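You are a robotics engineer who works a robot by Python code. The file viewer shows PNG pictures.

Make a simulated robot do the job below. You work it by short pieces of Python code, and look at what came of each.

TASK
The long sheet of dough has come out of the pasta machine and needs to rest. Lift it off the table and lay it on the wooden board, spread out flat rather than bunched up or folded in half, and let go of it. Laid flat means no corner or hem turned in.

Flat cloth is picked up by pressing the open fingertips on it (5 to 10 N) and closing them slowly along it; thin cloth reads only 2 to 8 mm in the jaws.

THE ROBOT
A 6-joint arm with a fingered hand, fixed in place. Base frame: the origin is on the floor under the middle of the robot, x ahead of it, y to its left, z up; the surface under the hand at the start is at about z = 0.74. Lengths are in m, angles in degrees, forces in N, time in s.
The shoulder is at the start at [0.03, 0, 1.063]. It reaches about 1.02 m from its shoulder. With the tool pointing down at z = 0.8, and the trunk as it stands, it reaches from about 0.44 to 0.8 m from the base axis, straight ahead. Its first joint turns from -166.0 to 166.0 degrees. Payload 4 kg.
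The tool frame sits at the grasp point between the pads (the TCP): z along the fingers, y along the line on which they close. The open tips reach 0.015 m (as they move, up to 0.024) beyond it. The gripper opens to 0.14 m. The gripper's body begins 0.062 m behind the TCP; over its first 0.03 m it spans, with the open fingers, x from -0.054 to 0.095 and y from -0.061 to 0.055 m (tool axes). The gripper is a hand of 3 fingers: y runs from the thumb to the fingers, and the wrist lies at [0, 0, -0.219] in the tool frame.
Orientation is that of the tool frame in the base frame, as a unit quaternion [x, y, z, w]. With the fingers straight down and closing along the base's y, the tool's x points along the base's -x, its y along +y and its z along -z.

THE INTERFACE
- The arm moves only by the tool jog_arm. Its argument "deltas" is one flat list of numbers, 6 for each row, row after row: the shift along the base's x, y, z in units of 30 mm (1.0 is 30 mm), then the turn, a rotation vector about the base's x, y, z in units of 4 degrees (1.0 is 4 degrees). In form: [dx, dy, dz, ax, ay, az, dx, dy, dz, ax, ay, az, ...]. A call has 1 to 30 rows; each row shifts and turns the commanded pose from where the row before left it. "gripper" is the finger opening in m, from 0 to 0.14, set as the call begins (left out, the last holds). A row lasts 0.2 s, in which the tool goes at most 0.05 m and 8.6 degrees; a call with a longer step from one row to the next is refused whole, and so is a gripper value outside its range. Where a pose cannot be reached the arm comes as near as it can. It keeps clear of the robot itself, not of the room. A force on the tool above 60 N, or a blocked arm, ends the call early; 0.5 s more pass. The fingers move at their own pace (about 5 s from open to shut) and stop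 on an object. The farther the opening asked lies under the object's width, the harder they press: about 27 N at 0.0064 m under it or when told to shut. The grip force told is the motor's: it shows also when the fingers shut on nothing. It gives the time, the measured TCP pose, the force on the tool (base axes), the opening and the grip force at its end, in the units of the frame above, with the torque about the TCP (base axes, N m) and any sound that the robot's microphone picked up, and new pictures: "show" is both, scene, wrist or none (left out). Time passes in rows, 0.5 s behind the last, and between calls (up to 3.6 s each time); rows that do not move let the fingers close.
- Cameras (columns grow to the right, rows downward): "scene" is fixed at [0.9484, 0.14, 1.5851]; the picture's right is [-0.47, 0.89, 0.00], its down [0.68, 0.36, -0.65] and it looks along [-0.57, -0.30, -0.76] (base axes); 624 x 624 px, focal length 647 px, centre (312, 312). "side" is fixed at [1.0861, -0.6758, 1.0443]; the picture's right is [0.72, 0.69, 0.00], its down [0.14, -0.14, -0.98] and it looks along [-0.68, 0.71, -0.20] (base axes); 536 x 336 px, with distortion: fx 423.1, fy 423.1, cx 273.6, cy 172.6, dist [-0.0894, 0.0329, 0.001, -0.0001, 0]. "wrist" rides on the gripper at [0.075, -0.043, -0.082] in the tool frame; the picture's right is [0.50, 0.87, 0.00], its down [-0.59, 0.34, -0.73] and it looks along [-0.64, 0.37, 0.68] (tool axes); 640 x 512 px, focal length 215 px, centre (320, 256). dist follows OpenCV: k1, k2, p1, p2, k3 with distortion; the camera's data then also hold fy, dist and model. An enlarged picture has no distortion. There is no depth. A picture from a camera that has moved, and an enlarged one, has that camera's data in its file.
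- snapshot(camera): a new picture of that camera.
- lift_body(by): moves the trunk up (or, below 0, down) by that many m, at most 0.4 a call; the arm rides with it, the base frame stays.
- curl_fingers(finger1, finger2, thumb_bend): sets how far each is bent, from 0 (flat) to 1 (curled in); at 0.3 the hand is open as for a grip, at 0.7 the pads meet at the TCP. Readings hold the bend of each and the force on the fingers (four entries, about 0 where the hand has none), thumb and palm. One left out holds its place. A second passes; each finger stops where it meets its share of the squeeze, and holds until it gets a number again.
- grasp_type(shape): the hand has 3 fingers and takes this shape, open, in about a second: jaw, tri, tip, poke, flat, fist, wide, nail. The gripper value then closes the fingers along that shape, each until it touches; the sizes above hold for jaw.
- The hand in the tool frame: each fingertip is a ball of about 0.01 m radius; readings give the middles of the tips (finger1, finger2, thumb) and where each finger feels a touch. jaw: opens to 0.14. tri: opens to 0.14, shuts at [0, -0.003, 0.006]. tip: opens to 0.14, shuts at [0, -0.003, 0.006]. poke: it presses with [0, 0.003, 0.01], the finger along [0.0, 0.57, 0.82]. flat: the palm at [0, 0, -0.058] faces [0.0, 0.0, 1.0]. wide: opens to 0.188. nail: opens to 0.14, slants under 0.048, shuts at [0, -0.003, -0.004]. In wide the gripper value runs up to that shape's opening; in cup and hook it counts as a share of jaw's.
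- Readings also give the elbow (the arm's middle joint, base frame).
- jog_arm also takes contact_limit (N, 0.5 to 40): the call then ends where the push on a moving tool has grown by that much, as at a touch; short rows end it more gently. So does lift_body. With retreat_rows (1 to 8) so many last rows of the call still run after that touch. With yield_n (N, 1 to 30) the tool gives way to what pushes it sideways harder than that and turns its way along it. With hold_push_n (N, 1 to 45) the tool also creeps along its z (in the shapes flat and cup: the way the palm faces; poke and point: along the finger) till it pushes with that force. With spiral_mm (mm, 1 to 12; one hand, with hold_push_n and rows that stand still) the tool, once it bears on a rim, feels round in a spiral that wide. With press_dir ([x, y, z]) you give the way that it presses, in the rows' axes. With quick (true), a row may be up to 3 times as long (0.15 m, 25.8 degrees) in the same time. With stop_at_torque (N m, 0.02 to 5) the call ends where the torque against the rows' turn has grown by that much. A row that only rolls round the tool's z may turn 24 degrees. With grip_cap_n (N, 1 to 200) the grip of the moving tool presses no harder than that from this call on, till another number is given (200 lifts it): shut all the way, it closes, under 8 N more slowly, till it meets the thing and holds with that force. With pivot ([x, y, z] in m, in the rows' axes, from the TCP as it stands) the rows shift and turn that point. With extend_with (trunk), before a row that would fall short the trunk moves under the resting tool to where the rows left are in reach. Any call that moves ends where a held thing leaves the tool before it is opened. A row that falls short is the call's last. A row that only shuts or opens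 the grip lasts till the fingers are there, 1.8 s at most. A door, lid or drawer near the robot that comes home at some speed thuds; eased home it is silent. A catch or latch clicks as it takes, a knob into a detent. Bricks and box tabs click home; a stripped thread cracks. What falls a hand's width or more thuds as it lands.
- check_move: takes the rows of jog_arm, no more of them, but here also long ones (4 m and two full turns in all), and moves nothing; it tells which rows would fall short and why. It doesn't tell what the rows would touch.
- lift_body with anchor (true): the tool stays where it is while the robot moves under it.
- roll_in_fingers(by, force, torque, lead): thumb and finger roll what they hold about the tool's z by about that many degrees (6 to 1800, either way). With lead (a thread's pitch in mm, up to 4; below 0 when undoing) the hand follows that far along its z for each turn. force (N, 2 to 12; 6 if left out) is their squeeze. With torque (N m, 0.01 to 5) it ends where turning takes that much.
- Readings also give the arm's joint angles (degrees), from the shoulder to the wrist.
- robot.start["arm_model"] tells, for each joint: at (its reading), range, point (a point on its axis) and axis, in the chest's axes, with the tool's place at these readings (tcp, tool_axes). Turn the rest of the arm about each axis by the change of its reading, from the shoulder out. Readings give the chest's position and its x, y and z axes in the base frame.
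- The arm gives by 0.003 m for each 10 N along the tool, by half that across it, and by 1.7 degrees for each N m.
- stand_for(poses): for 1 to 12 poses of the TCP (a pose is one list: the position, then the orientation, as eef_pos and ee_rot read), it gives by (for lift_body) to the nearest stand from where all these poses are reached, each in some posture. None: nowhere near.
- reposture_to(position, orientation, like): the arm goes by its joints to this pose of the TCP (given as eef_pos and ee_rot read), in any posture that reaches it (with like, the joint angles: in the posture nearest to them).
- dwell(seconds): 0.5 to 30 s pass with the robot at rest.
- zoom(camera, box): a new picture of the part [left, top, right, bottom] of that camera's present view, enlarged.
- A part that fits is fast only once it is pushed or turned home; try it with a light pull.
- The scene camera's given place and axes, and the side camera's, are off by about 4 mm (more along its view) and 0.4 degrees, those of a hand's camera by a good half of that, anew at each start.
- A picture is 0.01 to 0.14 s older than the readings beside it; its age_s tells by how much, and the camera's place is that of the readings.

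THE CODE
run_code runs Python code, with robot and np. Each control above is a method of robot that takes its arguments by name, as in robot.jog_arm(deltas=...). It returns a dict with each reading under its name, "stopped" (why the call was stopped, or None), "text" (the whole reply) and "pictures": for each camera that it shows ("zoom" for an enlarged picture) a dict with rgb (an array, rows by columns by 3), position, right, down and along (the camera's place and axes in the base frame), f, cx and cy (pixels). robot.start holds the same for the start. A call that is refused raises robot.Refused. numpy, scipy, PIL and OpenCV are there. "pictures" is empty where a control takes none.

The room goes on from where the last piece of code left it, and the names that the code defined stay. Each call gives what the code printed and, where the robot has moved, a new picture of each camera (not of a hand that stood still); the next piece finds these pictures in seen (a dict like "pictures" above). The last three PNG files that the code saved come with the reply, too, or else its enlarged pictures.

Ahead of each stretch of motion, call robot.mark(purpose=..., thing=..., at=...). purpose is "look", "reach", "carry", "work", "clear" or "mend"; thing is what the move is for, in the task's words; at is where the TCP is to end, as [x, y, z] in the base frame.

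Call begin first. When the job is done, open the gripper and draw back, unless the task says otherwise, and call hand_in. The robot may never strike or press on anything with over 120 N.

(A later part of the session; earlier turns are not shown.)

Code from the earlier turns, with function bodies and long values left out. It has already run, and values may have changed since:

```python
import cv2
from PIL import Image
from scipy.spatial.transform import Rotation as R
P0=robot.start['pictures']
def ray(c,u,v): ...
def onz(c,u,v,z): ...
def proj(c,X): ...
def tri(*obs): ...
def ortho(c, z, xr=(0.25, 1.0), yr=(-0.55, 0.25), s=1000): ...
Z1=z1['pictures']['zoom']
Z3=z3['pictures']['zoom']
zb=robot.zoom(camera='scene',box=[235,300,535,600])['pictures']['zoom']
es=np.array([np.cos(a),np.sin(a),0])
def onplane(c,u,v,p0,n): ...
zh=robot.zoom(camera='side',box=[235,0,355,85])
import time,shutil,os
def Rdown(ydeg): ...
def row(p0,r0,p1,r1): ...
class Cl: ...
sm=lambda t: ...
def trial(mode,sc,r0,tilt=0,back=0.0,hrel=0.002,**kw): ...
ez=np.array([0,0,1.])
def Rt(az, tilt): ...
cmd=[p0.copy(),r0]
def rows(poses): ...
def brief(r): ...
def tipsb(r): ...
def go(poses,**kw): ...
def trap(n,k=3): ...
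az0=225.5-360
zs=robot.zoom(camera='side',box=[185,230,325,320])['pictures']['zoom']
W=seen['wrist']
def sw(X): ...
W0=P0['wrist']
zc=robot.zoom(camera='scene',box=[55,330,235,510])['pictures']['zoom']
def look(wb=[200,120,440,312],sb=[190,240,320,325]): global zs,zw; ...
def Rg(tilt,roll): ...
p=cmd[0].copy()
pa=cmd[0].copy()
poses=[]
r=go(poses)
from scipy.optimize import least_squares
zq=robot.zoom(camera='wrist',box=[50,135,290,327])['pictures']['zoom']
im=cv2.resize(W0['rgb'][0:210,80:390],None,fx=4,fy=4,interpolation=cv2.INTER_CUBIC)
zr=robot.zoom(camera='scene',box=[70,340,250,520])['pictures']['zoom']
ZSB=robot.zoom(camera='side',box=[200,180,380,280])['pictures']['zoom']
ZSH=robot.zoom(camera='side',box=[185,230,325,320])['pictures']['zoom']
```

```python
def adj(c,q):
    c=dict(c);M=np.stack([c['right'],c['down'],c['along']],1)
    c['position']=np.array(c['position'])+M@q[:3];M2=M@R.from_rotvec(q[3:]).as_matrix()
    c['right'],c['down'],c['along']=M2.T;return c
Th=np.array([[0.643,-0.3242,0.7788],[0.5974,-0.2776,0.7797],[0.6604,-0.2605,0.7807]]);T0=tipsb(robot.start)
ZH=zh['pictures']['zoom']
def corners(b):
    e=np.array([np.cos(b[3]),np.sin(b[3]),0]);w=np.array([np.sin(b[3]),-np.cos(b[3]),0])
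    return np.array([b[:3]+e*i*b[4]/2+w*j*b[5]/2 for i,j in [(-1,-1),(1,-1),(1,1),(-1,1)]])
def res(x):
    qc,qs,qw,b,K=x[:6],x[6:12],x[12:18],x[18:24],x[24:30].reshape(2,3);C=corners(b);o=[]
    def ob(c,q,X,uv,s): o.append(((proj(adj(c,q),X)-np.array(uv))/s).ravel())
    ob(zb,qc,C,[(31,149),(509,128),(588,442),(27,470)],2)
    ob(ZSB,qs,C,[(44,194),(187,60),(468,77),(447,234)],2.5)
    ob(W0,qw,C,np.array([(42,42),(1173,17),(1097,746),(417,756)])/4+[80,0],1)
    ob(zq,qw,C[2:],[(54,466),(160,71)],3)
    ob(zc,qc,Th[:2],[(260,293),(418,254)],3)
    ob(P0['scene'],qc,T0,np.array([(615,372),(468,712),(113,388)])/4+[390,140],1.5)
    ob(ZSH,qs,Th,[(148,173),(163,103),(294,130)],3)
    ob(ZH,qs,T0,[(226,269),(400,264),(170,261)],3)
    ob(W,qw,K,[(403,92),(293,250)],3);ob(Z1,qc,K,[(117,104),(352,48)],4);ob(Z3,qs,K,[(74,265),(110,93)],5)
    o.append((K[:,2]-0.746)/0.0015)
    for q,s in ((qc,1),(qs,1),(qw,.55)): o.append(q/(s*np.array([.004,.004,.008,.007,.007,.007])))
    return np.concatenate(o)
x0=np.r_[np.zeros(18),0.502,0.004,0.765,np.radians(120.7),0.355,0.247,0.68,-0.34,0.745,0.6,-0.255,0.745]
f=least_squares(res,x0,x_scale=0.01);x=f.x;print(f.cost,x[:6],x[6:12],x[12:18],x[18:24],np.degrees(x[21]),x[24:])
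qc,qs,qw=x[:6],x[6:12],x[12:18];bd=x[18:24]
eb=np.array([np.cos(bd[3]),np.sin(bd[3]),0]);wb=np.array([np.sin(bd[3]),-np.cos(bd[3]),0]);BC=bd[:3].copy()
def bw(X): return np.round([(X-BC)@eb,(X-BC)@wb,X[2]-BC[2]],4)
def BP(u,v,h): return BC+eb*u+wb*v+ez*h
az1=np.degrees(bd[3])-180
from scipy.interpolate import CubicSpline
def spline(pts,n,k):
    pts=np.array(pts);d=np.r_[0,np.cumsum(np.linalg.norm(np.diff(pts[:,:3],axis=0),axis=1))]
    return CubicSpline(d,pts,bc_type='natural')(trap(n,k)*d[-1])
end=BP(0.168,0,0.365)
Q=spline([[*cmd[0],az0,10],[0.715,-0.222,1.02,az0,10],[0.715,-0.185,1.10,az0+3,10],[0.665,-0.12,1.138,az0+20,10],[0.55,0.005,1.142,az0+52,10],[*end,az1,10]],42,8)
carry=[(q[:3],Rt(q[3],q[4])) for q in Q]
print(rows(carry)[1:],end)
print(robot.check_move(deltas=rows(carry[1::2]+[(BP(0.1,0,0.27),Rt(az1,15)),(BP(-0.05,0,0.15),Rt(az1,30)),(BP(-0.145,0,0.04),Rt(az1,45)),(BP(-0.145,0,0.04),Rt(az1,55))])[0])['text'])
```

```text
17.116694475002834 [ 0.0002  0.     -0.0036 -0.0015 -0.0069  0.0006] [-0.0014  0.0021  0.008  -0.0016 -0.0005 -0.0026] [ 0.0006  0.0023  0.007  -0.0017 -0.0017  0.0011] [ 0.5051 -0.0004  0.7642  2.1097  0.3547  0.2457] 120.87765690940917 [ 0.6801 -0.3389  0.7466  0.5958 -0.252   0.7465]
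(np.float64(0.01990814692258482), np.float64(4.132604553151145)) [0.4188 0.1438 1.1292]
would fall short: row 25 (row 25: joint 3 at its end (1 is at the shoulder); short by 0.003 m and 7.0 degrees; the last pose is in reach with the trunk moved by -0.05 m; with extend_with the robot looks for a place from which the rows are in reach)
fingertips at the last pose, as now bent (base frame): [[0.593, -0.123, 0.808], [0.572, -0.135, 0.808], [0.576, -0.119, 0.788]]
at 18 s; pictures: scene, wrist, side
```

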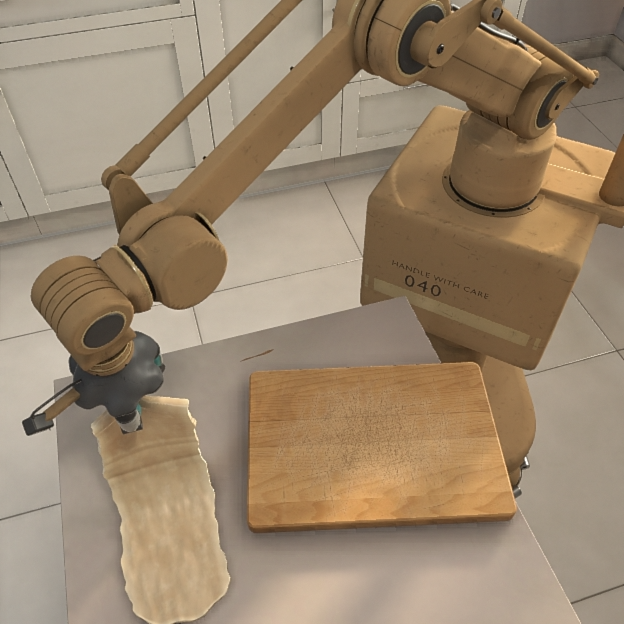

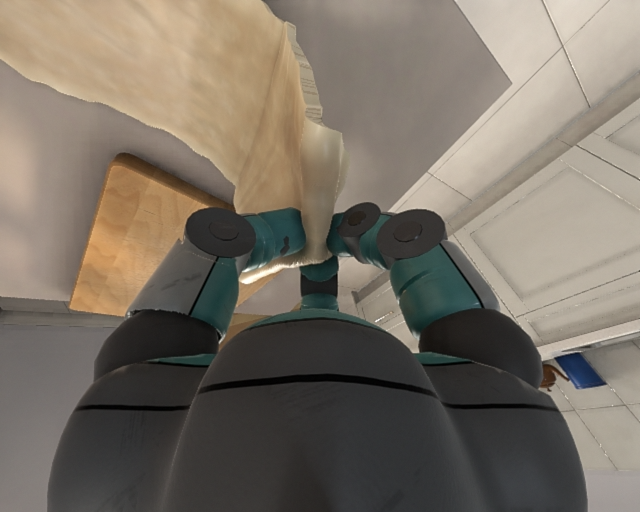

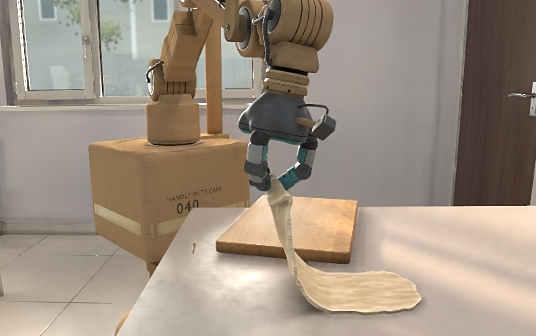

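```python
end=BP(0.168,0,0.372)
Q=spline([[*cmd[0],az0,10],[0.715,-0.222,1.02,az0,10],[0.715,-0.185,1.10,az0+3,10],[0.665,-0.12,1.14,az0+20,10],[0.55,0.005,1.144,az0+52,10],[*end,az1,10]],30,5)
carry=[(q[:3],Rt(q[3],q[4])) for q in Q]
ck=robot.check_move(deltas=rows(carry)[0])['text'];print(ck,rows(carry)[1:])
if 'every row is in reach' in ck:
    robot.mark(purpose='carry',thing='sheet of dough',at=[float(v) for v in end])
    r=go(carry);print(r['text'])
    look(sb=[200,20,420,250])
    zr=robot.zoom(camera='scene',box=[364,220,624,480])['pictures']['zoom']
```

```text
every row is in reach
fingertips at the last pose, as now bent (base frame): [[0.433, 0.143, 1.135], [0.413, 0.131, 1.135], [0.412, 0.156, 1.129]] (np.float64(0.026625864166078768), np.float64(5.530073886505812))
time_s: 24.8
eef_pos: [0.4187, 0.1412, 1.1341]
ee_rot: [0.96, 0.265, 0.024, 0.087]
wrist_force: [-0.1, 0.0, -2.4]
wrist_torque: [-0.04, 0.0, -0.09]
width: 0.0241
gripper_force: 22.2
shape: jaw
bend: [0.76, 0.75, 0.63]
finger forces: [0.0, 0.0, 0.1, 0.0, 0.1, 0.1]
fingertips: [[0.011, 0.0059, -0.0015], [-0.0112, 0.0073, -0.0003], [-0.0006, -0.017, 0.0019]]
joint angles: [-25.4, -3.1, 0.0, 103.0, -10.2, 89.1, 84.7]
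elbow: [0.0128, -0.01, 1.427]
joints allow a turn about the tool's z of: [80.0, -250.0]
trunk travel left (down, up): [-0.062, 0.528]
chest position: [-0.0004, 0.0001, 1.0615]
chest axes: [[1.0, 0.0, -0.0002], [0.0, 1.0, -0.0002], [0.0002, 0.0002, 1.0]]
at 26 s; pictures: scene, wrist, side, 053_zoom.png, 054_zoom.png, 055_zoom.png
```

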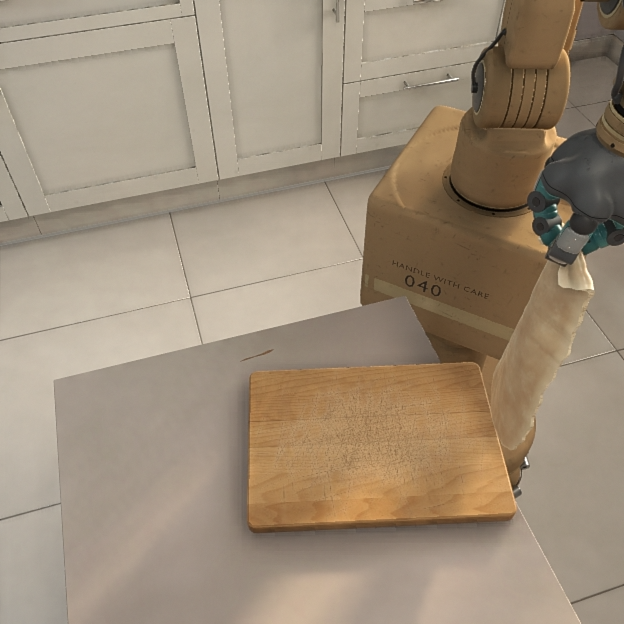

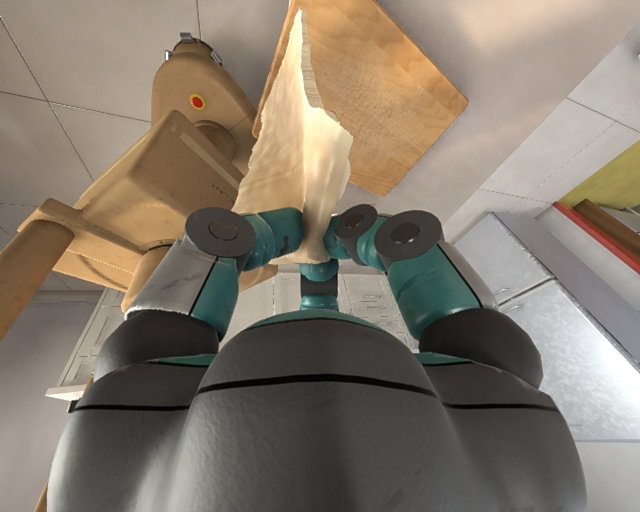

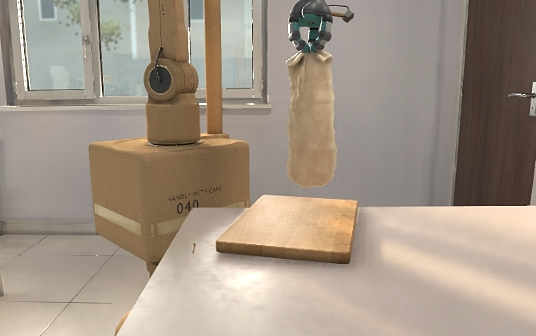

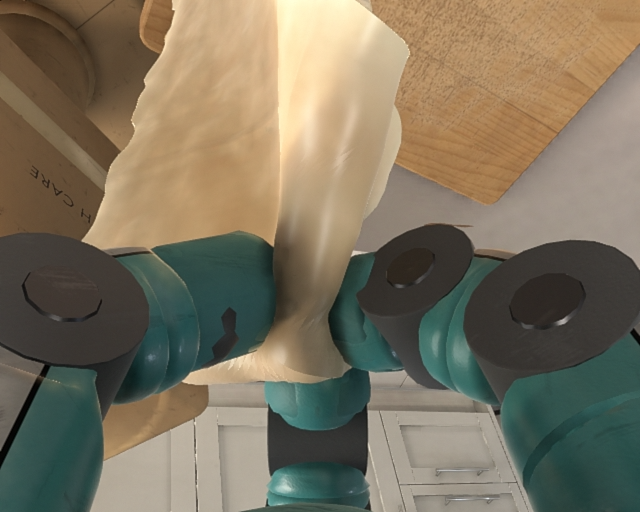

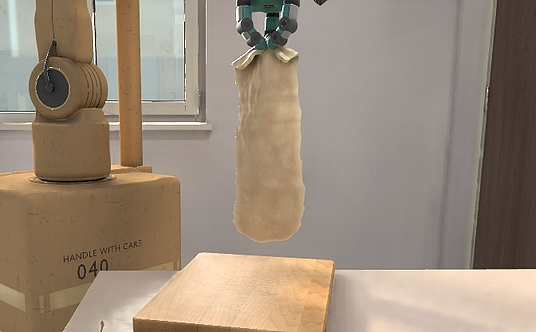

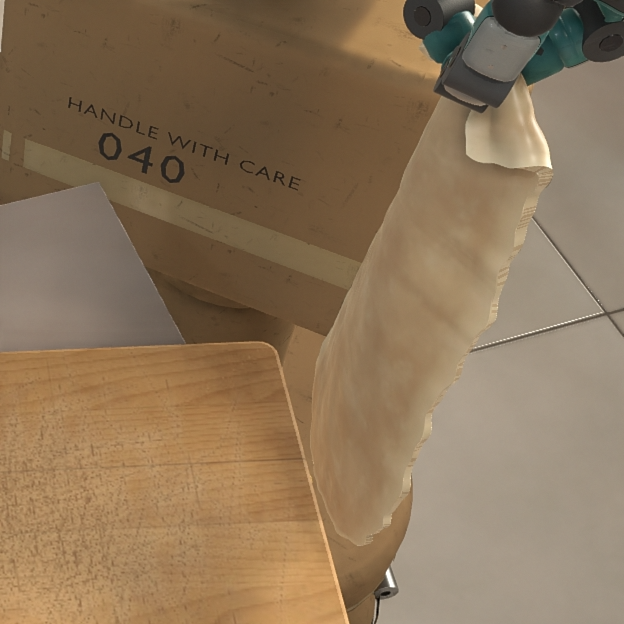

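```python
A=lambda c:adj(c,qc);S=lambda c:adj(c,qs)
print('tcp',bw(np.array(r['eef_pos'])))
for uv in [(266,242),(234,215),(304,205),(236,130),(301,130),(233,64),(298,55)]:
    print(uv,bw(onplane(S(zs),*uv,BP(0.172,0,0),eb)))
X,e=tri((S(zs),272,241),(A(zr),335,530));print(bw(X),e)
X,e=tri((S(zs),296,229),(A(zr),366,543));print(bw(X),e)
X,e=tri((S(zs),305,192),(A(zr),408,497));print(bw(X),e)
za=robot.zoom(camera='side',box=[265,25,355,85])['pictures']['zoom']
zw2=robot.zoom(camera='wrist',box=[200,0,440,192])['pictures']['zoom']
zr2=robot.zoom(camera='scene',box=[444,330,574,460])['pictures']['zoom']
im=zr2['rgb'].copy()
for u in (0.16,0.17,0.18):
    pts=proj(A(zr2),np.array([BP(u,v,h) for v,h in [(-0.06,0.12),(-0.06,0.065),(-0.04,0.04),(0,0.028),(0.04,0.04),(0.06,0.065),(0.06,0.12)]]))
    cv2.polylines(im,[pts.astype(np.int32)],False,(255,0,0),1)
cv2.polylines(im,[proj(A(zr2),corners(bd)).astype(np.int32)],True,(0,0,255),1)
Image.fromarray(za['rgb']).save('a.png');Image.fromarray(zw2['rgb']).save('b.png');Image.fromarray(im).save('c.png')
```

```text
tcp [ 0.1658 -0.0015  0.3699]
(266, 242) [0.172  0.0013 0.0263]
(234, 215) [ 0.172  -0.0579  0.0731]
(304, 205) [0.172  0.067  0.0967]
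(236, 130) [ 0.172  -0.0557  0.2252]
(301, 130) [0.172  0.0578 0.2267]
(233, 64) [ 0.172  -0.062   0.3376]
(298, 55) [0.172 0.049 0.351]
[0.1766 0.0192 0.0236] [0.0088, 0.0088]
[0.1804 0.0532 0.0514] [0.0003, 0.0003]
[0.1831 0.0654 0.119 ] [0.0019, 0.0019]
at 28 s; pictures: a.png, b.png, c.png
```

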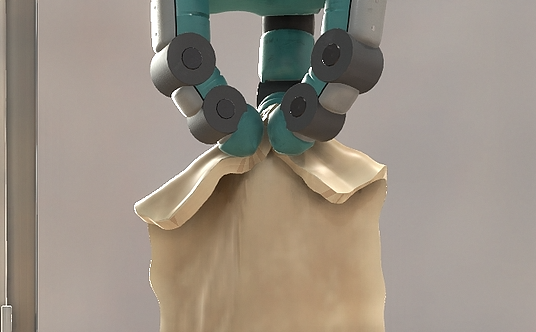

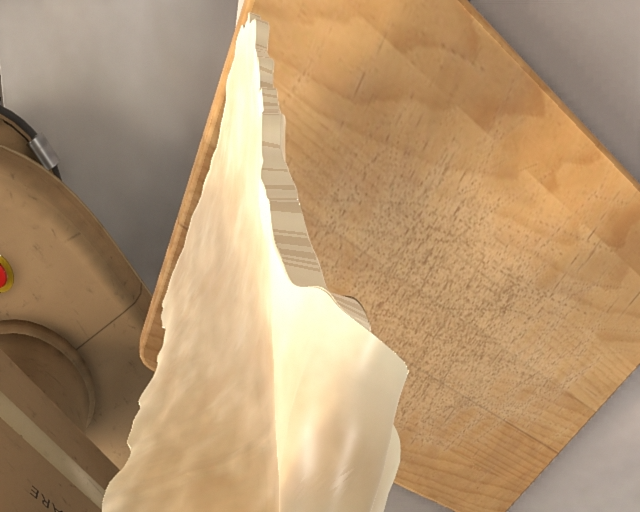

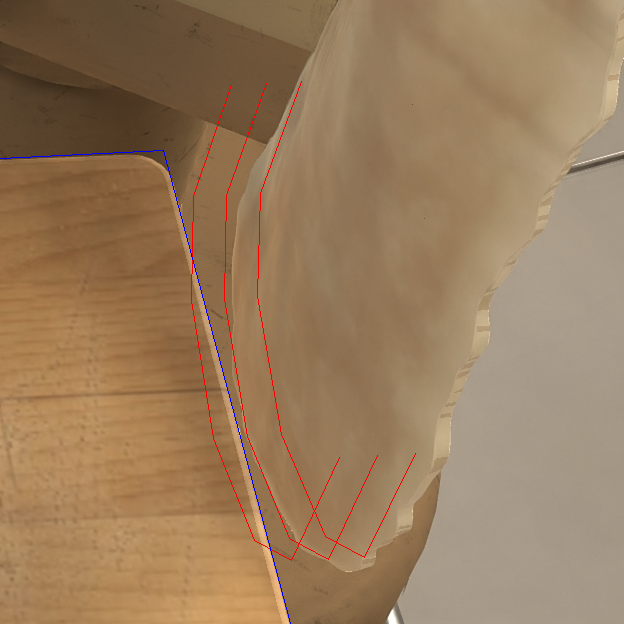

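```python
robot.mark(purpose='carry',thing='sheet of dough',at=[float(v) for v in BP(-0.15,0,0.035)])
Q=spline([[*cmd[0],az1,10],[*BP(0.178,0,0.355),az1,10],[*BP(0.178,0,0.332),az1,10],[*BP(0.150,0,0.311),az1,10],[*BP(0.115,0,0.29),az1,11],[*BP(0.072,0,0.26),az1,14],[*BP(0.023,0,0.22),az1,18],[*BP(0.0,0,0.20),az1,20]],30,9)
lay=[(q[:3],Rt(q[3],q[4])) for q in Q]
print(np.array([bw(q[:3]) for q in Q])[:,[0,2]].T)
ck=robot.check_move(deltas=rows(lay)[0])['text'];print(ck,rows(lay)[1:])
if 'every row is in reach' in ck:
    r=go(lay);print(r['text'])
    look(sb=[200,70,420,270])
    zr=robot.zoom(camera='scene',box=[320,300,540,520])['pictures']['zoom']
```

```text
[[ 0.1688  0.1704  0.1726  0.1754  0.1781  0.1799  0.1795  0.1754  0.1665
   0.1553  0.144   0.1335  0.1234  0.1135  0.1036  0.0937  0.0838  0.074
   0.0644  0.055   0.0456  0.0364  0.0283  0.0212  0.0151  0.0101  0.006
   0.003   0.001  -0.    ]
 [ 0.3709  0.3687  0.3654  0.3609  0.3547  0.3465  0.3369  0.3276  0.3198
   0.3136  0.3078  0.3018  0.2955  0.289   0.2824  0.2756  0.2686  0.2615
   0.2542  0.2468  0.2392  0.2315  0.2245  0.2184  0.2132  0.2088  0.2053
   0.2026  0.2009  0.2   ]]
every row is in reach
fingertips at the last pose, as now bent (base frame): [[0.518, 0.0, 0.964], [0.499, -0.013, 0.964], [0.498, 0.012, 0.954]] (np.float64(0.012768874190234899), np.float64(0.765586880152598))
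time_s: 34.0
eef_pos: [0.506, -0.0018, 0.9599]
ee_rot: [0.95, 0.261, 0.046, 0.166]
wrist_force: [-0.4, 0.9, -2.0]
wrist_torque: [0.09, -0.02, 0.0]
width: 0.0234
gripper_force: 22.1
shape: jaw
bend: [0.76, 0.75, 0.63]
finger forces: [0.0, 0.0, 0.0, 0.0, 0.0, 0.1]
fingertips: [[0.011, 0.0059, -0.0015], [-0.0112, 0.0073, -0.0003], [0.0001, -0.0175, 0.0032]]
joint angles: [-8.2, 17.5, 0.0, 136.3, -18.6, 82.5, 68.7]
elbow: [0.1375, 0.0161, 1.4134]
joints allow a turn about the tool's z of: [100.0, -240.0]
trunk travel left (down, up): [-0.062, 0.528]
chest position: [-0.0005, -0.0, 1.0615]
chest axes: [[1.0, 0.0, -0.0001], [0.0, 1.0, -0.0001], [0.0001, 0.0001, 1.0]]
at 34 s; pictures: scene, wrist, side, 062_zoom.png, 063_zoom.png, 064_zoom.png
```

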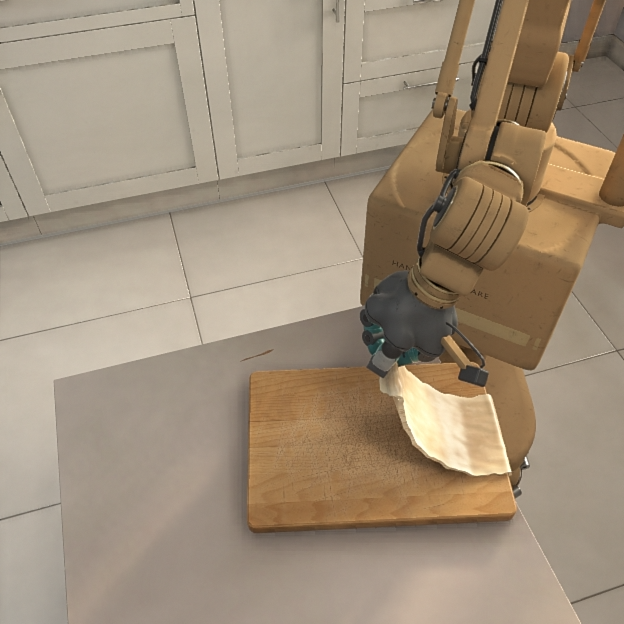

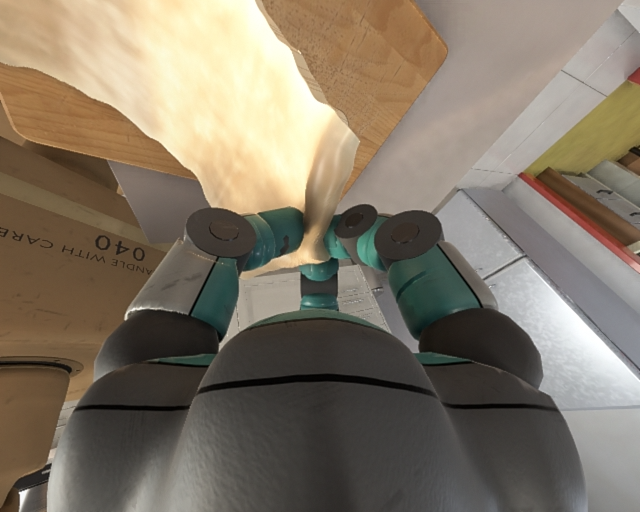

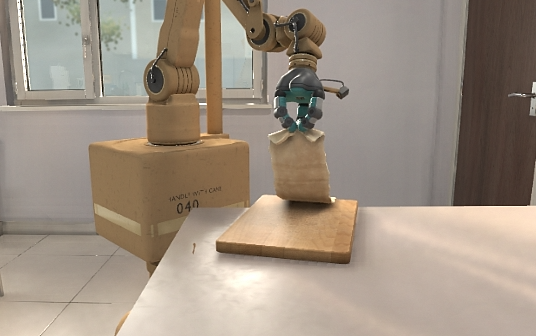

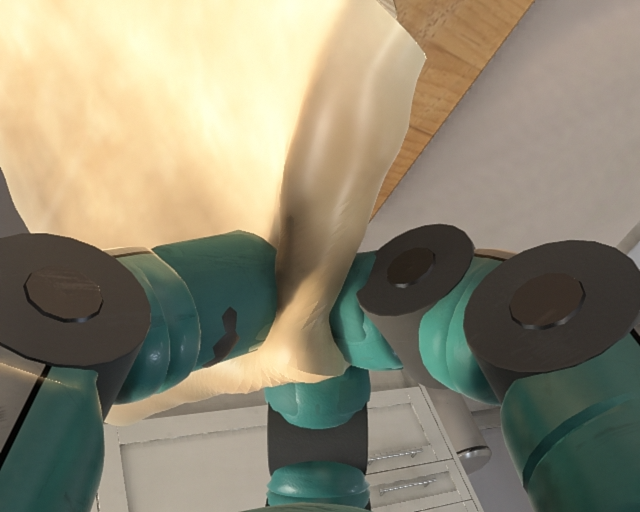

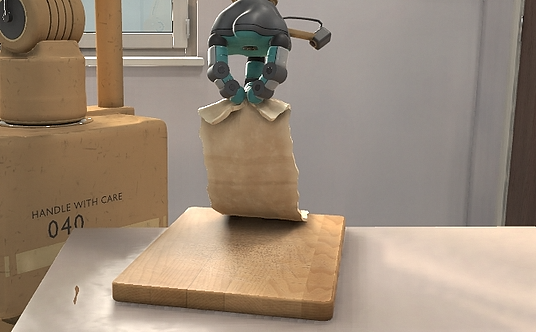

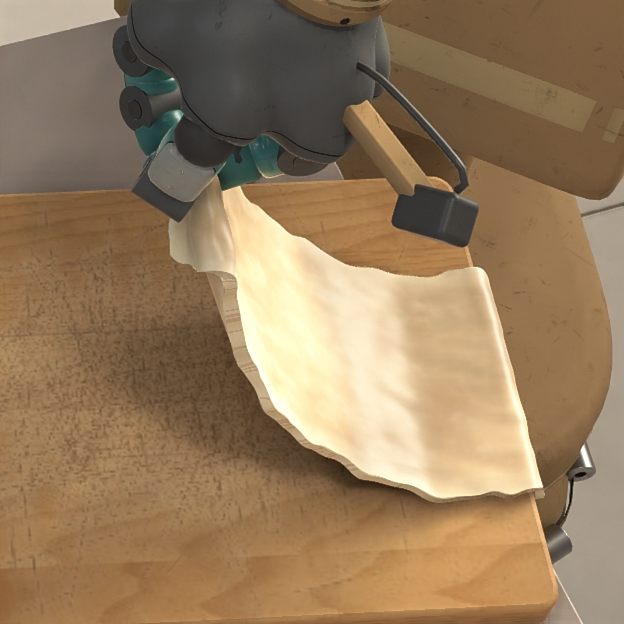

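```python
def line(u,h,tilt,n,k=3,v=0):
    global cur_tilt
    pa=cmd[0].copy();pb=BP(u,v,h);t0=cur_tilt;cur_tilt=tilt
    return [(pa+(pb-pa)*t,Rt(az1,t0+(tilt-t0)*t)) for t in trap(n,k)]
cur_tilt=20
r=go(line(-0.058,0.168,24,10));brief(r);print(bw(np.array(r['eef_pos'])))
look(sb=[200,70,420,270])
zr=robot.zoom(camera='scene',box=[320,300,540,520])['pictures']['zoom']
```

```text
stopped None
time_s 36.6
eef_pos [0.5369, -0.0498, 0.9294]
wrist_force [0.2, -0.3, -1.6]
width 0.0237
gripper_force 21.9
finger forces [0.1, 0.0, 0.0, 0.0, 0.0, 0.0]
fingertips [[0.0111, 0.0068, 0.0003], [-0.0112, 0.0073, -0.0003], [0.0001, -0.0175, 0.0032]]
tips base [[0.5497, -0.0496, 0.9318], [0.5306, -0.0611, 0.9327], [0.5294, -0.0371, 0.9194]]
[-0.0588  0.002   0.1652]
at 37 s; pictures: scene, wrist, side, 067_zoom.png, 068_zoom.png, 069_zoom.png
```

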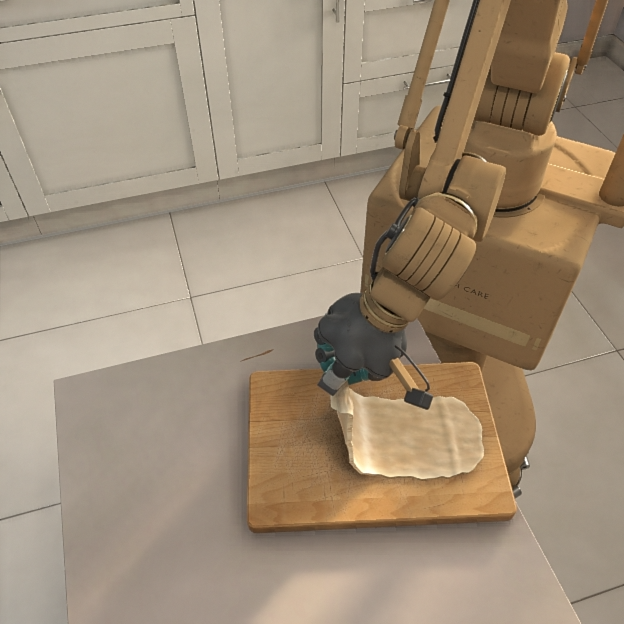

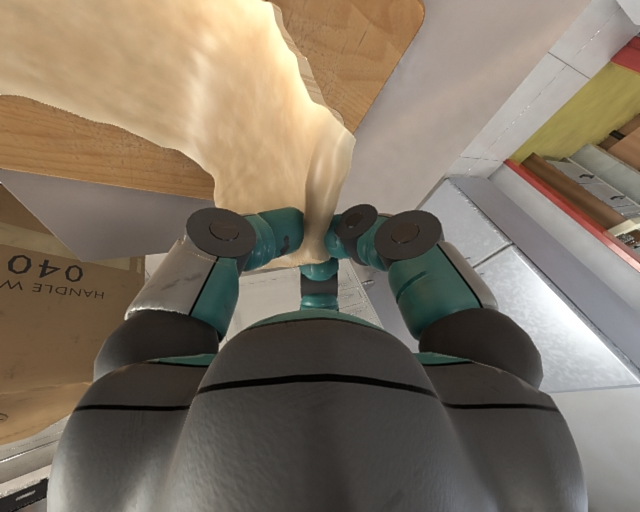

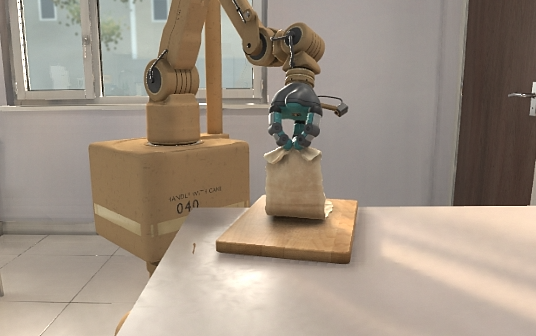

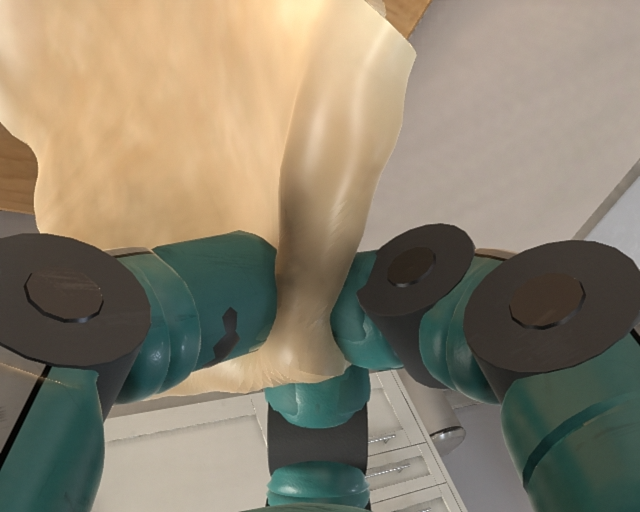

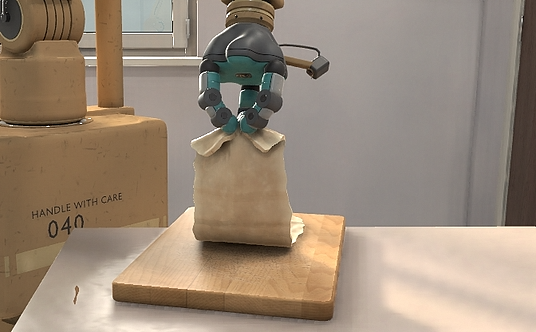

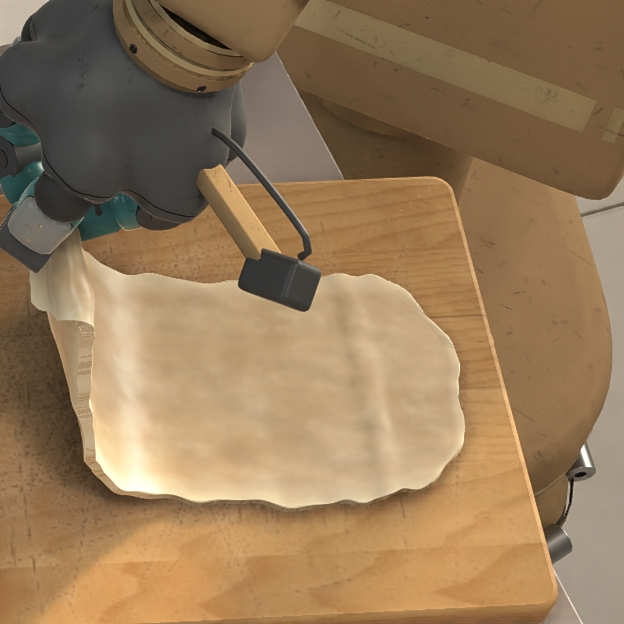

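```python
for uv in [(458,360),(464,425),(440,480),(400,285),(290,507),(230,282),(130,492)]:
    print(uv,bw(onz(A(zr),*uv,BC[2]+0.005)))
print('edge',[bw(onz(A(zr),*uv,BC[2]-0.002)) for uv in [(487,325),(516,440)]])
prof=np.array([bw(onplane(A(zr),*uv,BP(0,0.066,0),wb)) for uv in [(200,501),(160,498),(125,492),(103,478),(89,458),(85,420),(84,370),(86,325)]]);print(prof)
def chain(path,Lg,mu,L=0.342,tip0=0.155,N=58):
    # many parameter sets at once; path: list of (u,h,T)
    Lg=np.array(Lg)[:,None,None];mu=np.array(mu)[:,None];K=len(mu);h=L/(N-1);s=np.arange(N)*h
    w=np.sqrt(1-np.clip(1-(s+0.003)/0.04,0,1)**2)[None,:,None]
    u0,h0=path[0][:2];D=tip0-u0;l=(L*L-D*D-h0*h0)/(2*(L-D))
    x=np.stack([np.interp(s,[0,l,L],[tip0,tip0-l,u0]),np.interp(s,[0,l,L],[0,0,h0])],1)[None].repeat(K,0);v=0*x
    dt=2.5e-4;k=2.2e6;out=[];pa=np.array([u0,h0])
    for u,hh,T in path:
        n=int(T/dt);pb=np.array([u,hh])
        for i in range(n):
            d=x[:,1:]-x[:,:-1];ll=np.sqrt((d*d).sum(2,keepdims=True));t=k*d*(1-h/ll)*w[:,:-1]
            a=np.zeros_like(x);a[:,:-1]+=t;a[:,1:]-=t
            y=x+0.002*v;c=(y[:,2:]-2*y[:,1:-1]+y[:,:-2])*9.81*Lg**3/h**4*w[:,1:-1]
            a[:,2:]-=c;a[:,:-2]-=c;a[:,1:-1]+=2*c;a/=w;a[...,1]-=9.81
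            v=(v+a*dt)*(1-4*dt);xn=x+v*dt
            pen=np.maximum(0,-xn[...,1]);tt=xn[...,0]-x[...,0];xn[...,0]-=np.clip(tt,-mu*pen,mu*pen);xn[...,1]+=pen
            xn[:,-1]=pa+(pb-pa)*(i+1)/n;v=(xn-x)/dt;x=xn
        out.append(x.copy())
    return out
LG=[0.012]*3+[0.018]*3+[0.025]*3;MU=[0.35,0.6,0.9]*3
o=chain([(-0.053,0.165,1.5)],LG,MU)[0]
for j in (1,4,7): print(LG[j],o[j,0],np.interp(prof[:,2]-0.002,o[j,:,1]+np.arange(58)*1e-7,o[j,:,0]))
for hh in (0.325,0.31,0.29):
    path=[(-0.053,0.165,0.8),(0.155-0.342+hh-0.02,hh,2),(0.16,hh,0.6),(0.18,hh,0.6),(0.20,hh,0.6),(0.22,hh,0.6)]
    o=chain(path,LG,MU)
    print('h',hh)
    for p_,x_ in zip(path,o):
        d=x_[:,0]-x_[:,2];print(p_[0],x_[:,0,0].round(3),np.degrees(np.arctan2(-d[:,1],d[:,0])).round())
```

```text
(458, 360) [ 0.1555 -0.0045  0.005 ]
(464, 425) [0.1504 0.0318 0.005 ]
(440, 480) [0.1324 0.0603 0.005 ]
(400, 285) [ 0.1351 -0.0502  0.005 ]
(290, 507) [0.0578 0.0703 0.005 ]
(230, 282) [ 0.0468 -0.0569  0.005 ]
(130, 492) [-0.0178  0.0584  0.005 ]
edge [array([ 0.1772, -0.028 , -0.002 ]), array([ 0.1765,  0.0377, -0.002 ])]
[[ 0.0149  0.066   0.0074]
 [-0.0047  0.066   0.0127]
 [-0.0219  0.066   0.0209]
 [-0.033   0.066   0.0365]
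 [-0.0404  0.066   0.0572]
 [-0.0436  0.066   0.0935]
 [-0.0458  0.066   0.1375]
 [-0.0464  0.066   0.174 ]]
0.012 [0.1551 0.    ] [-0.0225 -0.0279 -0.0327 -0.0382 -0.0427 -0.0474 -0.0511 -0.053 ]
0.018 [0.155 0.   ] [-0.0213 -0.0278 -0.0335 -0.0396 -0.0437 -0.0476 -0.0511 -0.053 ]
0.025 [0.1552 0.    ] [-0.0191 -0.0265 -0.0336 -0.0412 -0.0461 -0.0498 -0.0519 -0.053 ]
h 0.325
-0.053 [0.155 0.155 0.155 0.155 0.155 0.155 0.155 0.155 0.155] [-0. -0. -0. -0. -0. -0. -0. -0. -0.]
0.11799999999999998 [0.155 0.155 0.155 0.155 0.155 0.155 0.155 0.155 0.155] [-0. -0. -0.  3.  3.  3. 11. 11. 11.]
0.16 [0.089 0.18  0.142 0.115 0.206 0.153 0.123 0.091 0.11 ] [ 134.  -41.  -62. -127.  -83.  -35.   82.  158.  177.]
0.18 [0.187 0.169 0.148 0.092 0.156 0.166 0.179 0.195 0.227] [ -44.    1.  -21.  158.   18.   35. -119.  153.   -9.]
0.2 [0.106 0.122 0.021 0.155 0.115 0.122 0.255 0.146 0.24 ] [ -1. -73. 159.  -2.  54. 141.  95.   3.  52.]
0.22 [0.031 0.147 0.011 0.058 0.135 0.152 0.145 0.189 0.213] [164. -14. 135. 131. 103.  29.  74.  12.  36.]
h 0.31
-0.053 [0.155 0.155 0.155 0.155 0.155 0.155 0.155 0.155 0.155] [-0. -0. -0. -0. -0. -0. -0. -0. -0.]
0.10299999999999997 [0.155 0.155 0.155 0.155 0.155 0.155 0.155 0.155 0.155] [-0. -0. -0. -0. -0. -0. -0. -0. -0.]
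0.16 [ 0.012 -0.009  0.145  0.212  0.14   0.164  0.072  0.069  0.058] [ -74. -104.   64.   -0.   51.   -0.  129.  146.  136.]
0.18 [-0.068  0.085  0.11   0.088  0.161  0.22   0.26   0.215  0.132] [-135.   -3. -178. -180.    0.    2.   54.   -0. -180.]
0.2 [ 0.282 -0.005  0.109  0.169  0.209  0.216  0.233  0.254  0.232] [-84.  53.  34.  -0.   6.  -0. -48.  27. -77.]
0.22 [ 0.198  0.295 -0.004  0.195  0.171  0.188  0.162  0.178  0.205] [ -48. -115. -132.   -0.   -0.   -0.  -63.    2.    0.]
h 0.29
-0.053 [0.155 0.155 0.155 0.155 0.155 0.155 0.155 0.155 0.155] [-0. -0. -0. -0. -0. -0. -0. -0. -0.]
0.08299999999999995 [0.155 0.155 0.155 0.155 0.155 0.155 0.155 0.155 0.155] [-0. -0. -0. -0. -0. -0. -0. -0. -0.]
0.16 [0.    0.046 0.093 0.075 0.076 0.069 0.033 0.035 0.029] [-114.  -74. -180.   45. -127.  174. -180. -180.  177.]
0.18 [0.226 0.08  0.23  0.215 0.233 0.213 0.227 0.164 0.218] [ 156.   23. -146.   -0.   -0.   -1.   54.   -0.   -0.]
0.2 [ 0.291  0.181 -0.001  0.221  0.232  0.231  0.228  0.196  0.242] [  34. -104.  137.   -0.   -0.   -0.    2.   -0.   28.]
0.22 [-0.015 -0.006  0.381  0.209  0.206  0.16   0.235  0.2    0.257] [  82. -114.   55.   -0.   -0. -180.  -31.  -96.   -0.]
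at 37 s; pictures: none, as the robot has not moved
```

```python
def chain(path,Lg,mu,L=0.342,tip0=0.155,N=58):
    Lg=np.array(Lg)[:,None,None];mu=np.array(mu)[:,None];K=len(mu);h=L/(N-1);s=np.arange(N)*h
    w=np.sqrt(1-np.clip(1-(s+0.003)/0.04,0,1)**2)[None,:,None]
    u0,h0=path[0][:2];D=tip0-u0;l=(L*L-D*D-h0*h0)/(2*(L-D))
    x=np.stack([np.interp(s,[0,l,L],[tip0,tip0-l,u0]),np.interp(s,[0,l,L],[0,0,h0])],1)[None].repeat(K,0);v=0*x
    dt=2.5e-4;k=2.2e6;out=[];pa=np.array([u0,h0])
    for u,hh,T in path:
        n=int(T/dt);pb=np.array([u,hh])
        for i in range(n):
            d=x[:,1:]-x[:,:-1];ll=np.sqrt((d*d).sum(2,keepdims=True));t=k*d*(1-h/ll)*w[:,:-1]
            a=np.zeros_like(x);a[:,:-1]+=t;a[:,1:]-=t
            y=x+0.002*v;c=(y[:,2:]-2*y[:,1:-1]+y[:,:-2])*9.81*Lg**3/h**4*w[:,1:-1]
            a[:,2:]-=c;a[:,:-2]-=c;a[:,1:-1]+=2*c;a/=w;a[...,1]-=9.81
            v=(v+a*dt)*(1-4*dt);xn=x+v*dt
            pen=np.maximum(0,-xn[...,1]);tt=xn[...,0]-x[...,0];xn[...,0]-=np.clip(tt,-mu*pen,mu*pen);xn[...,1]+=pen
            xn[:,-1]=pa+(pb-pa)*(i+1)/n;v=(xn-x)/dt;x=xn
        out.append(x.copy());pa=pb
    return out
for hh in (0.332,0.32,0.305):
    path=[(-0.053,0.165,0.8),(0.155-0.342+hh-0.02,hh,2),(0.16,hh,0.6),(0.18,hh,0.6),(0.20,hh,0.6),(0.22,hh,0.6)]
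    o=chain(path,LG,MU)
    print('h',hh)
    for p_,x_ in zip(path,o):
        d=x_[:,0]-x_[:,2];print(round(p_[0],3),x_[:,0,0].round(3),np.degrees(np.arctan2(-d[:,1],d[:,0])).round())
```

```text
h 0.332
-0.053 [0.155 0.155 0.155 0.155 0.155 0.155 0.155 0.155 0.155] [-0. -0. -0. -0. -0. -0. -0. -0. -0.]
0.125 [0.155 0.155 0.155 0.155 0.155 0.155 0.155 0.155 0.155] [ 6.  7.  7. 15. 15. 15. 25. 25. 25.]
0.16 [0.156 0.156 0.156 0.158 0.156 0.156 0.159 0.156 0.155] [ 5.  5.  5. 11. 11. 11. 22. 22. 22.]
0.18 [0.163 0.156 0.156 0.174 0.156 0.156 0.159 0.156 0.155] [ 6.  8.  8. 11. 15. 15. 27. 28. 28.]
0.2 [0.177 0.156 0.156 0.195 0.156 0.156 0.159 0.156 0.155] [ 8. 56. 59. 10. 36. 38. 38. 42. 43.]
0.22 [0.181 0.177 0.172 0.215 0.179 0.176 0.176 0.18  0.177] [ 28. 174. 172.  10. 157. 158. 157. 152. 156.]
h 0.32
-0.053 [0.155 0.155 0.155 0.155 0.155 0.155 0.155 0.155 0.155] [-0. -0. -0. -0. -0. -0. -0. -0. -0.]
0.113 [0.155 0.155 0.155 0.155 0.155 0.155 0.155 0.155 0.155] [-0. -0. -0.  0.  0.  0.  3.  3.  3.]
0.16 [0.156 0.155 0.155 0.156 0.156 0.155 0.158 0.156 0.155] [-0. -0. -0. -0. -0. -0.  2.  2.  2.]
0.18 [0.156 0.155 0.155 0.161 0.156 0.155 0.18  0.156 0.155] [-0. -0. -0. -0. -0. -0.  2.  3.  3.]
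0.2 [0.156 0.155 0.155 0.18  0.156 0.155 0.2   0.156 0.155] [ 6.  7.  7. -0.  4.  4.  2.  9.  9.]
0.22 [0.166 0.161 0.159 0.201 0.156 0.155 0.22  0.156 0.155] [-180. -180. -180.   -0.   46.   48.    2.   33.   34.]
h 0.305
-0.053 [0.155 0.155 0.155 0.155 0.155 0.155 0.155 0.155 0.155] [-0. -0. -0. -0. -0. -0. -0. -0. -0.]
0.098 [0.155 0.155 0.155 0.155 0.155 0.155 0.155 0.155 0.155] [-0. -0. -0. -0. -0. -0. -0. -0. -0.]
0.16 [0.155 0.155 0.155 0.156 0.155 0.155 0.156 0.155 0.155] [-0. -0. -0. -0. -0. -0. -0. -0. -0.]
0.18 [0.155 0.155 0.155 0.156 0.155 0.155 0.159 0.155 0.155] [-0. -0. -0. -0. -0. -0. -0. -0. -0.]
0.2 [0.155 0.155 0.155 0.156 0.155 0.155 0.177 0.155 0.155] [-0. -0. -0. -0. -0. -0. -0. -0. -0.]
0.22 [0.165 0.15  0.149 0.156 0.155 0.155 0.199 0.155 0.155] [  -0. -180. -180.    3.    4.    4.   -0.    2.    3.]
at 37 s; pictures: none, as the robot has not moved
```

```python
Q=spline([[*cmd[0],az1,24],[*BP(0.02,0,0.238),az1,18],[*BP(0.10,0,0.312),az1,12],[*BP(0.145,0,0.349),az1,10],[*BP(0.165,0,0.354),az1,10],[*BP(0.180,0,0.352),az1,10]],26,10)
up=[(q[:3],Rt(q[3],q[4])) for q in Q];cur_tilt=10
ck=robot.check_move(deltas=rows(up)[0])['text'];print(ck,rows(up)[1:])
if 'every row is in reach' in ck:
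    robot.mark(purpose='mend',thing='sheet of dough',at=[float(v) for v in Q[-1,:3]])
    r=go(up);brief(r);print(bw(np.array(r['eef_pos'])))
    look(wb=[200,0,440,192],sb=[265,160,355,220])
    zr=robot.zoom(camera='scene',box=[444,360,564,480])['pictures']['zoom']
```

```text
every row is in reach
fingertips at the last pose, as now bent (base frame): [[0.426, 0.154, 1.115], [0.406, 0.141, 1.115], [0.405, 0.167, 1.108]] (np.float64(0.018360702714552483), np.float64(1.0408186648674544))
stopped None
time_s 42.6
eef_pos [0.4132, 0.1538, 1.1136]
wrist_force [-1.2, 0.2, -2.4]
width 0.0227
gripper_force 22.0
finger forces [0.1, 0.1, 0.1, 0.0, 0.0, 0.0]
fingertips [[0.0112, 0.0057, -0.0007], [-0.0108, 0.0067, 0.0001], [0.0001, -0.0175, 0.0032]]
tips base [[0.4256, 0.1548, 1.1153], [0.4073, 0.1426, 1.1147], [0.4048, 0.1682, 1.1074]]
[0.1795 0.0003 0.3494]
at 43 s; pictures: scene, wrist, side, 073_zoom.png, 074_zoom.png, 075_zoom.png
```

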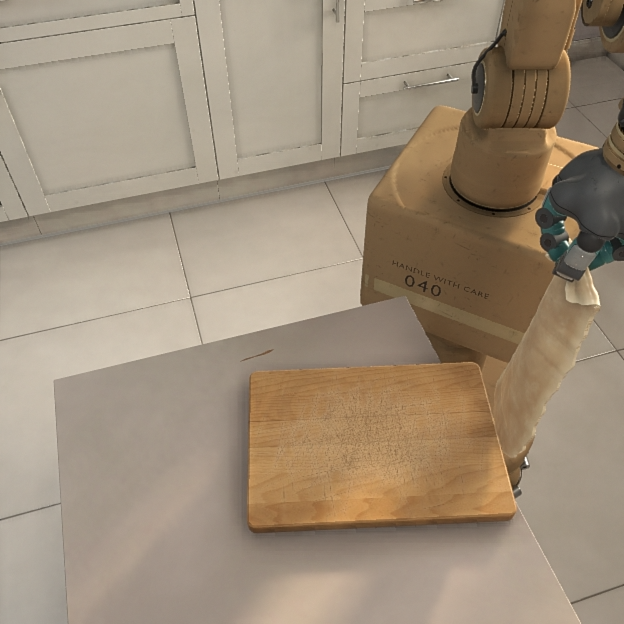

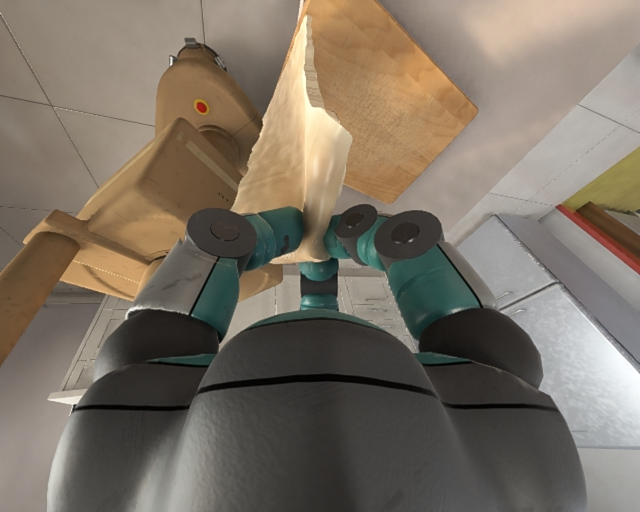

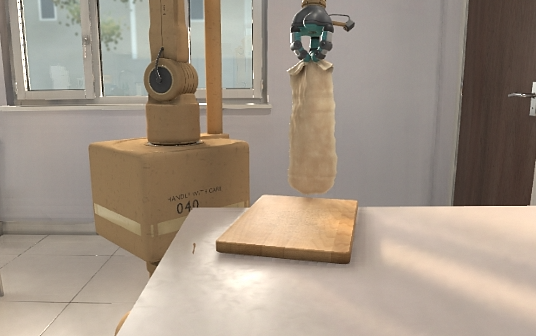

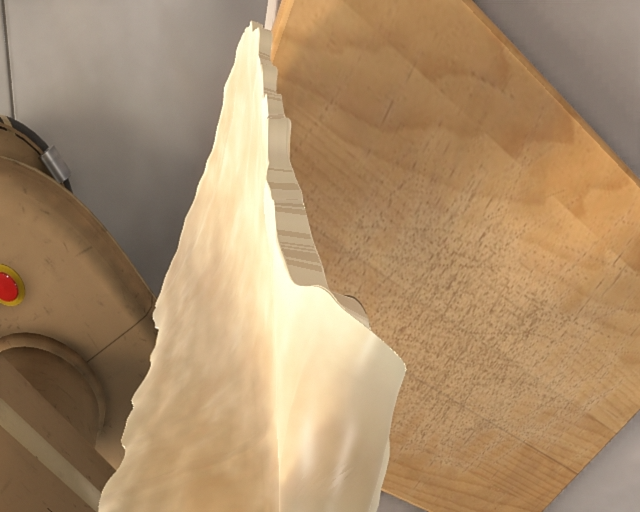

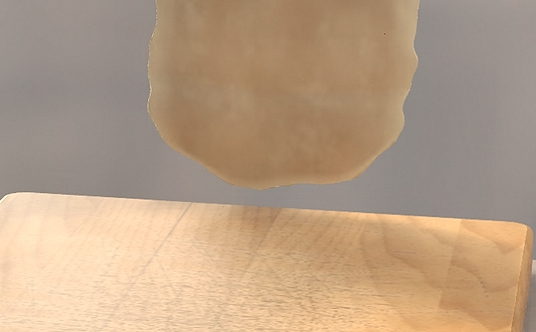

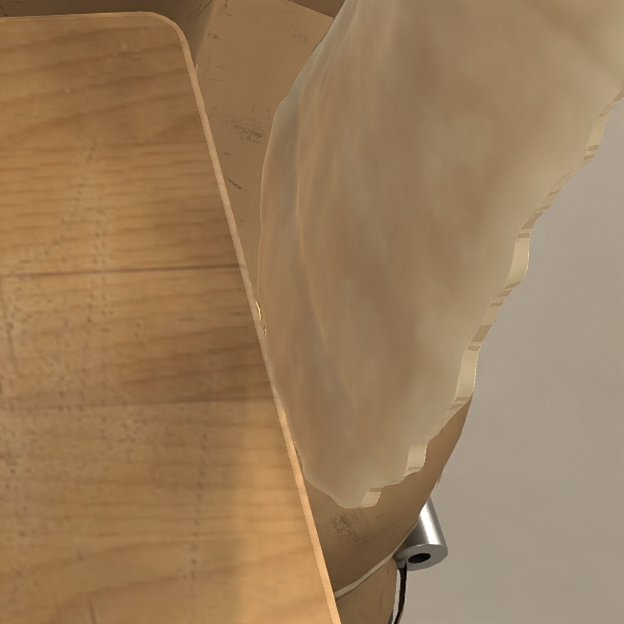

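```python
def chain2(path,Lg,mu,L=0.342,N=86,curl=0.45):
    Lg=np.array(Lg)[:,None,None];mu=np.array(mu)[:,None];K=len(mu);h=L/(N-1);s=np.arange(N)*h
    w=np.sqrt(1-np.clip(1-(s+0.003)/0.04,0,1)**2)[None,:,None]
    u0,h0=path[0][:2]
    x=np.stack([np.full(N,u0),h0-L+s],1)[None].repeat(K,0);v=0*x
    k0=np.zeros(N-2);k0[7:12]=curl/5;k0=k0[None,:,None]
    dt=1.5e-4;k=5e6;out=[];pa=np.array([u0,h0]);rc=0.004
    for u,hh,T in path:
        n=int(T/dt);pb=np.array([u,hh])
        for i in range(n):
            d=x[:,1:]-x[:,:-1];ll=np.sqrt((d*d).sum(2,keepdims=True));t=k*d*(1-h/ll)*w[:,:-1]
            a=np.zeros_like(x);a[:,:-1]+=t;a[:,1:]-=t
            dy=d+0.001*(v[:,1:]-v[:,:-1]);th=np.arctan2(dy[...,0],dy[...,1])[...,None]
            M=(th[:,1:]-th[:,:-1]+k0)*9.81*Lg**3/h**3*w[:,1:-1];nn=np.stack([d[...,1],-d[...,0]],2)/ll
            a[:,2:]-=M*nn[:,1:];a[:,1:-1]+=M*(nn[:,1:]+nn[:,:-1]);a[:,:-2]-=M*nn[:,:-1];a/=w;a[...,1]-=9.81
            v=(v+a*dt)*(1-4*dt);xn=x+v*dt
            q=np.maximum(xn-[0.1785-rc,0.0015-rc],1e-9);ql=np.sqrt((q*q).sum(2));nr=q/ql[...,None];tg=np.stack([nr[...,1],-nr[...,0]],2)
            pen=np.maximum(0,rc-ql);tt=((xn-x)*tg).sum(2);xn+=nr*pen[...,None]-tg*np.clip(tt,-mu*pen,mu*pen)[...,None]
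            xn[:,-1]=pa+(pb-pa)*(i+1)/n;v=(xn-x)/dt;x=xn
        out.append(x.copy());pa=pb
    return out
t=time.time()
for mid in ([(0.191,0.337,0.6),(0.175,0.334,0.5),(0.155,0.326,0.5),(0.135,0.312,0.5)],[(0.191,0.335,0.6),(0.170,0.332,0.5),(0.150,0.325,0.5),(0.130,0.312,0.5)]):
    path=[(0.193,0.349,1.2)]+mid+[(0.105,0.287,0.7),(0.06,0.247,0.9)]
    o=chain2(path,LG,MU)
    for p_,x_ in zip(path,o):
        d=x_[:,0]-x_[:,2];print(p_[:2],x_[:,0,0].round(3),np.degrees(np.arctan2(-d[:,1],d[:,0])).round())
    print(o[-1][:,0,1].round(3),time.time()-t)
```

```text
(0.193, 0.349) [0.192 0.192 0.192 0.19  0.19  0.19  0.188 0.188 0.188] [ 90.  90.  90.  97.  97.  97. 101. 101. 101.]
(0.191, 0.337) [0.191 0.191 0.191 0.189 0.189 0.189 0.186 0.186 0.186] [ 90.  90.  90.  95.  95.  95. 100. 100. 100.]
(0.175, 0.334) [0.18  0.18  0.18  0.178 0.178 0.178 0.178 0.178 0.178] [92. 92. 92. 92. 92. 92. 95. 95. 95.]
(0.155, 0.326) [0.18  0.18  0.18  0.18  0.18  0.18  0.179 0.179 0.179] [87. 85. 84. 86. 86. 85. 88. 88. 88.]
(0.135, 0.312) [0.183 0.183 0.182 0.183 0.184 0.184 0.181 0.182 0.182] [81. 82. 85. 80. 79. 79. 85. 84. 83.]
(0.105, 0.287) [0.179 0.182 0.186 0.184 0.186 0.191 0.184 0.185 0.189] [93. 88. 82. 87. 82. 73. 85. 84. 77.]
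(0.06, 0.247) [0.182 0.185 0.188 0.188 0.19  0.196 0.194 0.201 0.204] [91. 87. 79. 86. 80. 67. 80. 64. 54.]
[-0.046 -0.038 -0.03  -0.048 -0.039 -0.031 -0.047 -0.036 -0.029] 5.598347187042236
(0.193, 0.349) [0.192 0.192 0.192 0.19  0.19  0.19  0.188 0.188 0.188] [ 90.  90.  90.  97.  97.  97. 101. 101. 101.]
(0.191, 0.335) [0.191 0.191 0.191 0.189 0.189 0.189 0.186 0.186 0.186] [ 90.  90.  90.  95.  95.  95. 100. 100. 100.]
(0.17, 0.332) [0.179 0.179 0.179 0.179 0.179 0.179 0.178 0.178 0.178] [87. 87. 87. 89. 89. 89. 91. 91. 91.]
(0.15, 0.325) [0.182 0.182 0.181 0.18  0.18  0.18  0.179 0.179 0.179] [81. 81. 82. 85. 85. 86. 88. 88. 88.]
(0.13, 0.312) [0.182 0.182 0.185 0.184 0.184 0.183 0.183 0.183 0.182] [85. 86. 76. 79. 81. 81. 81. 81. 83.]
(0.105, 0.287) [0.179 0.182 0.189 0.182 0.189 0.193 0.184 0.183 0.195] [93. 88. 69. 89. 77. 66. 86. 88. 65.]
(0.06, 0.247) [0.18  0.185 0.189 0.188 0.194 0.198 0.19  0.201 0.203] [92. 85. 69. 87. 73. 56. 86. 63. 54.]
[-0.05  -0.034 -0.022 -0.049 -0.035 -0.024 -0.051 -0.035 -0.028] 10.928422927856445
at 43 s; pictures: none, as the robot has not moved
```

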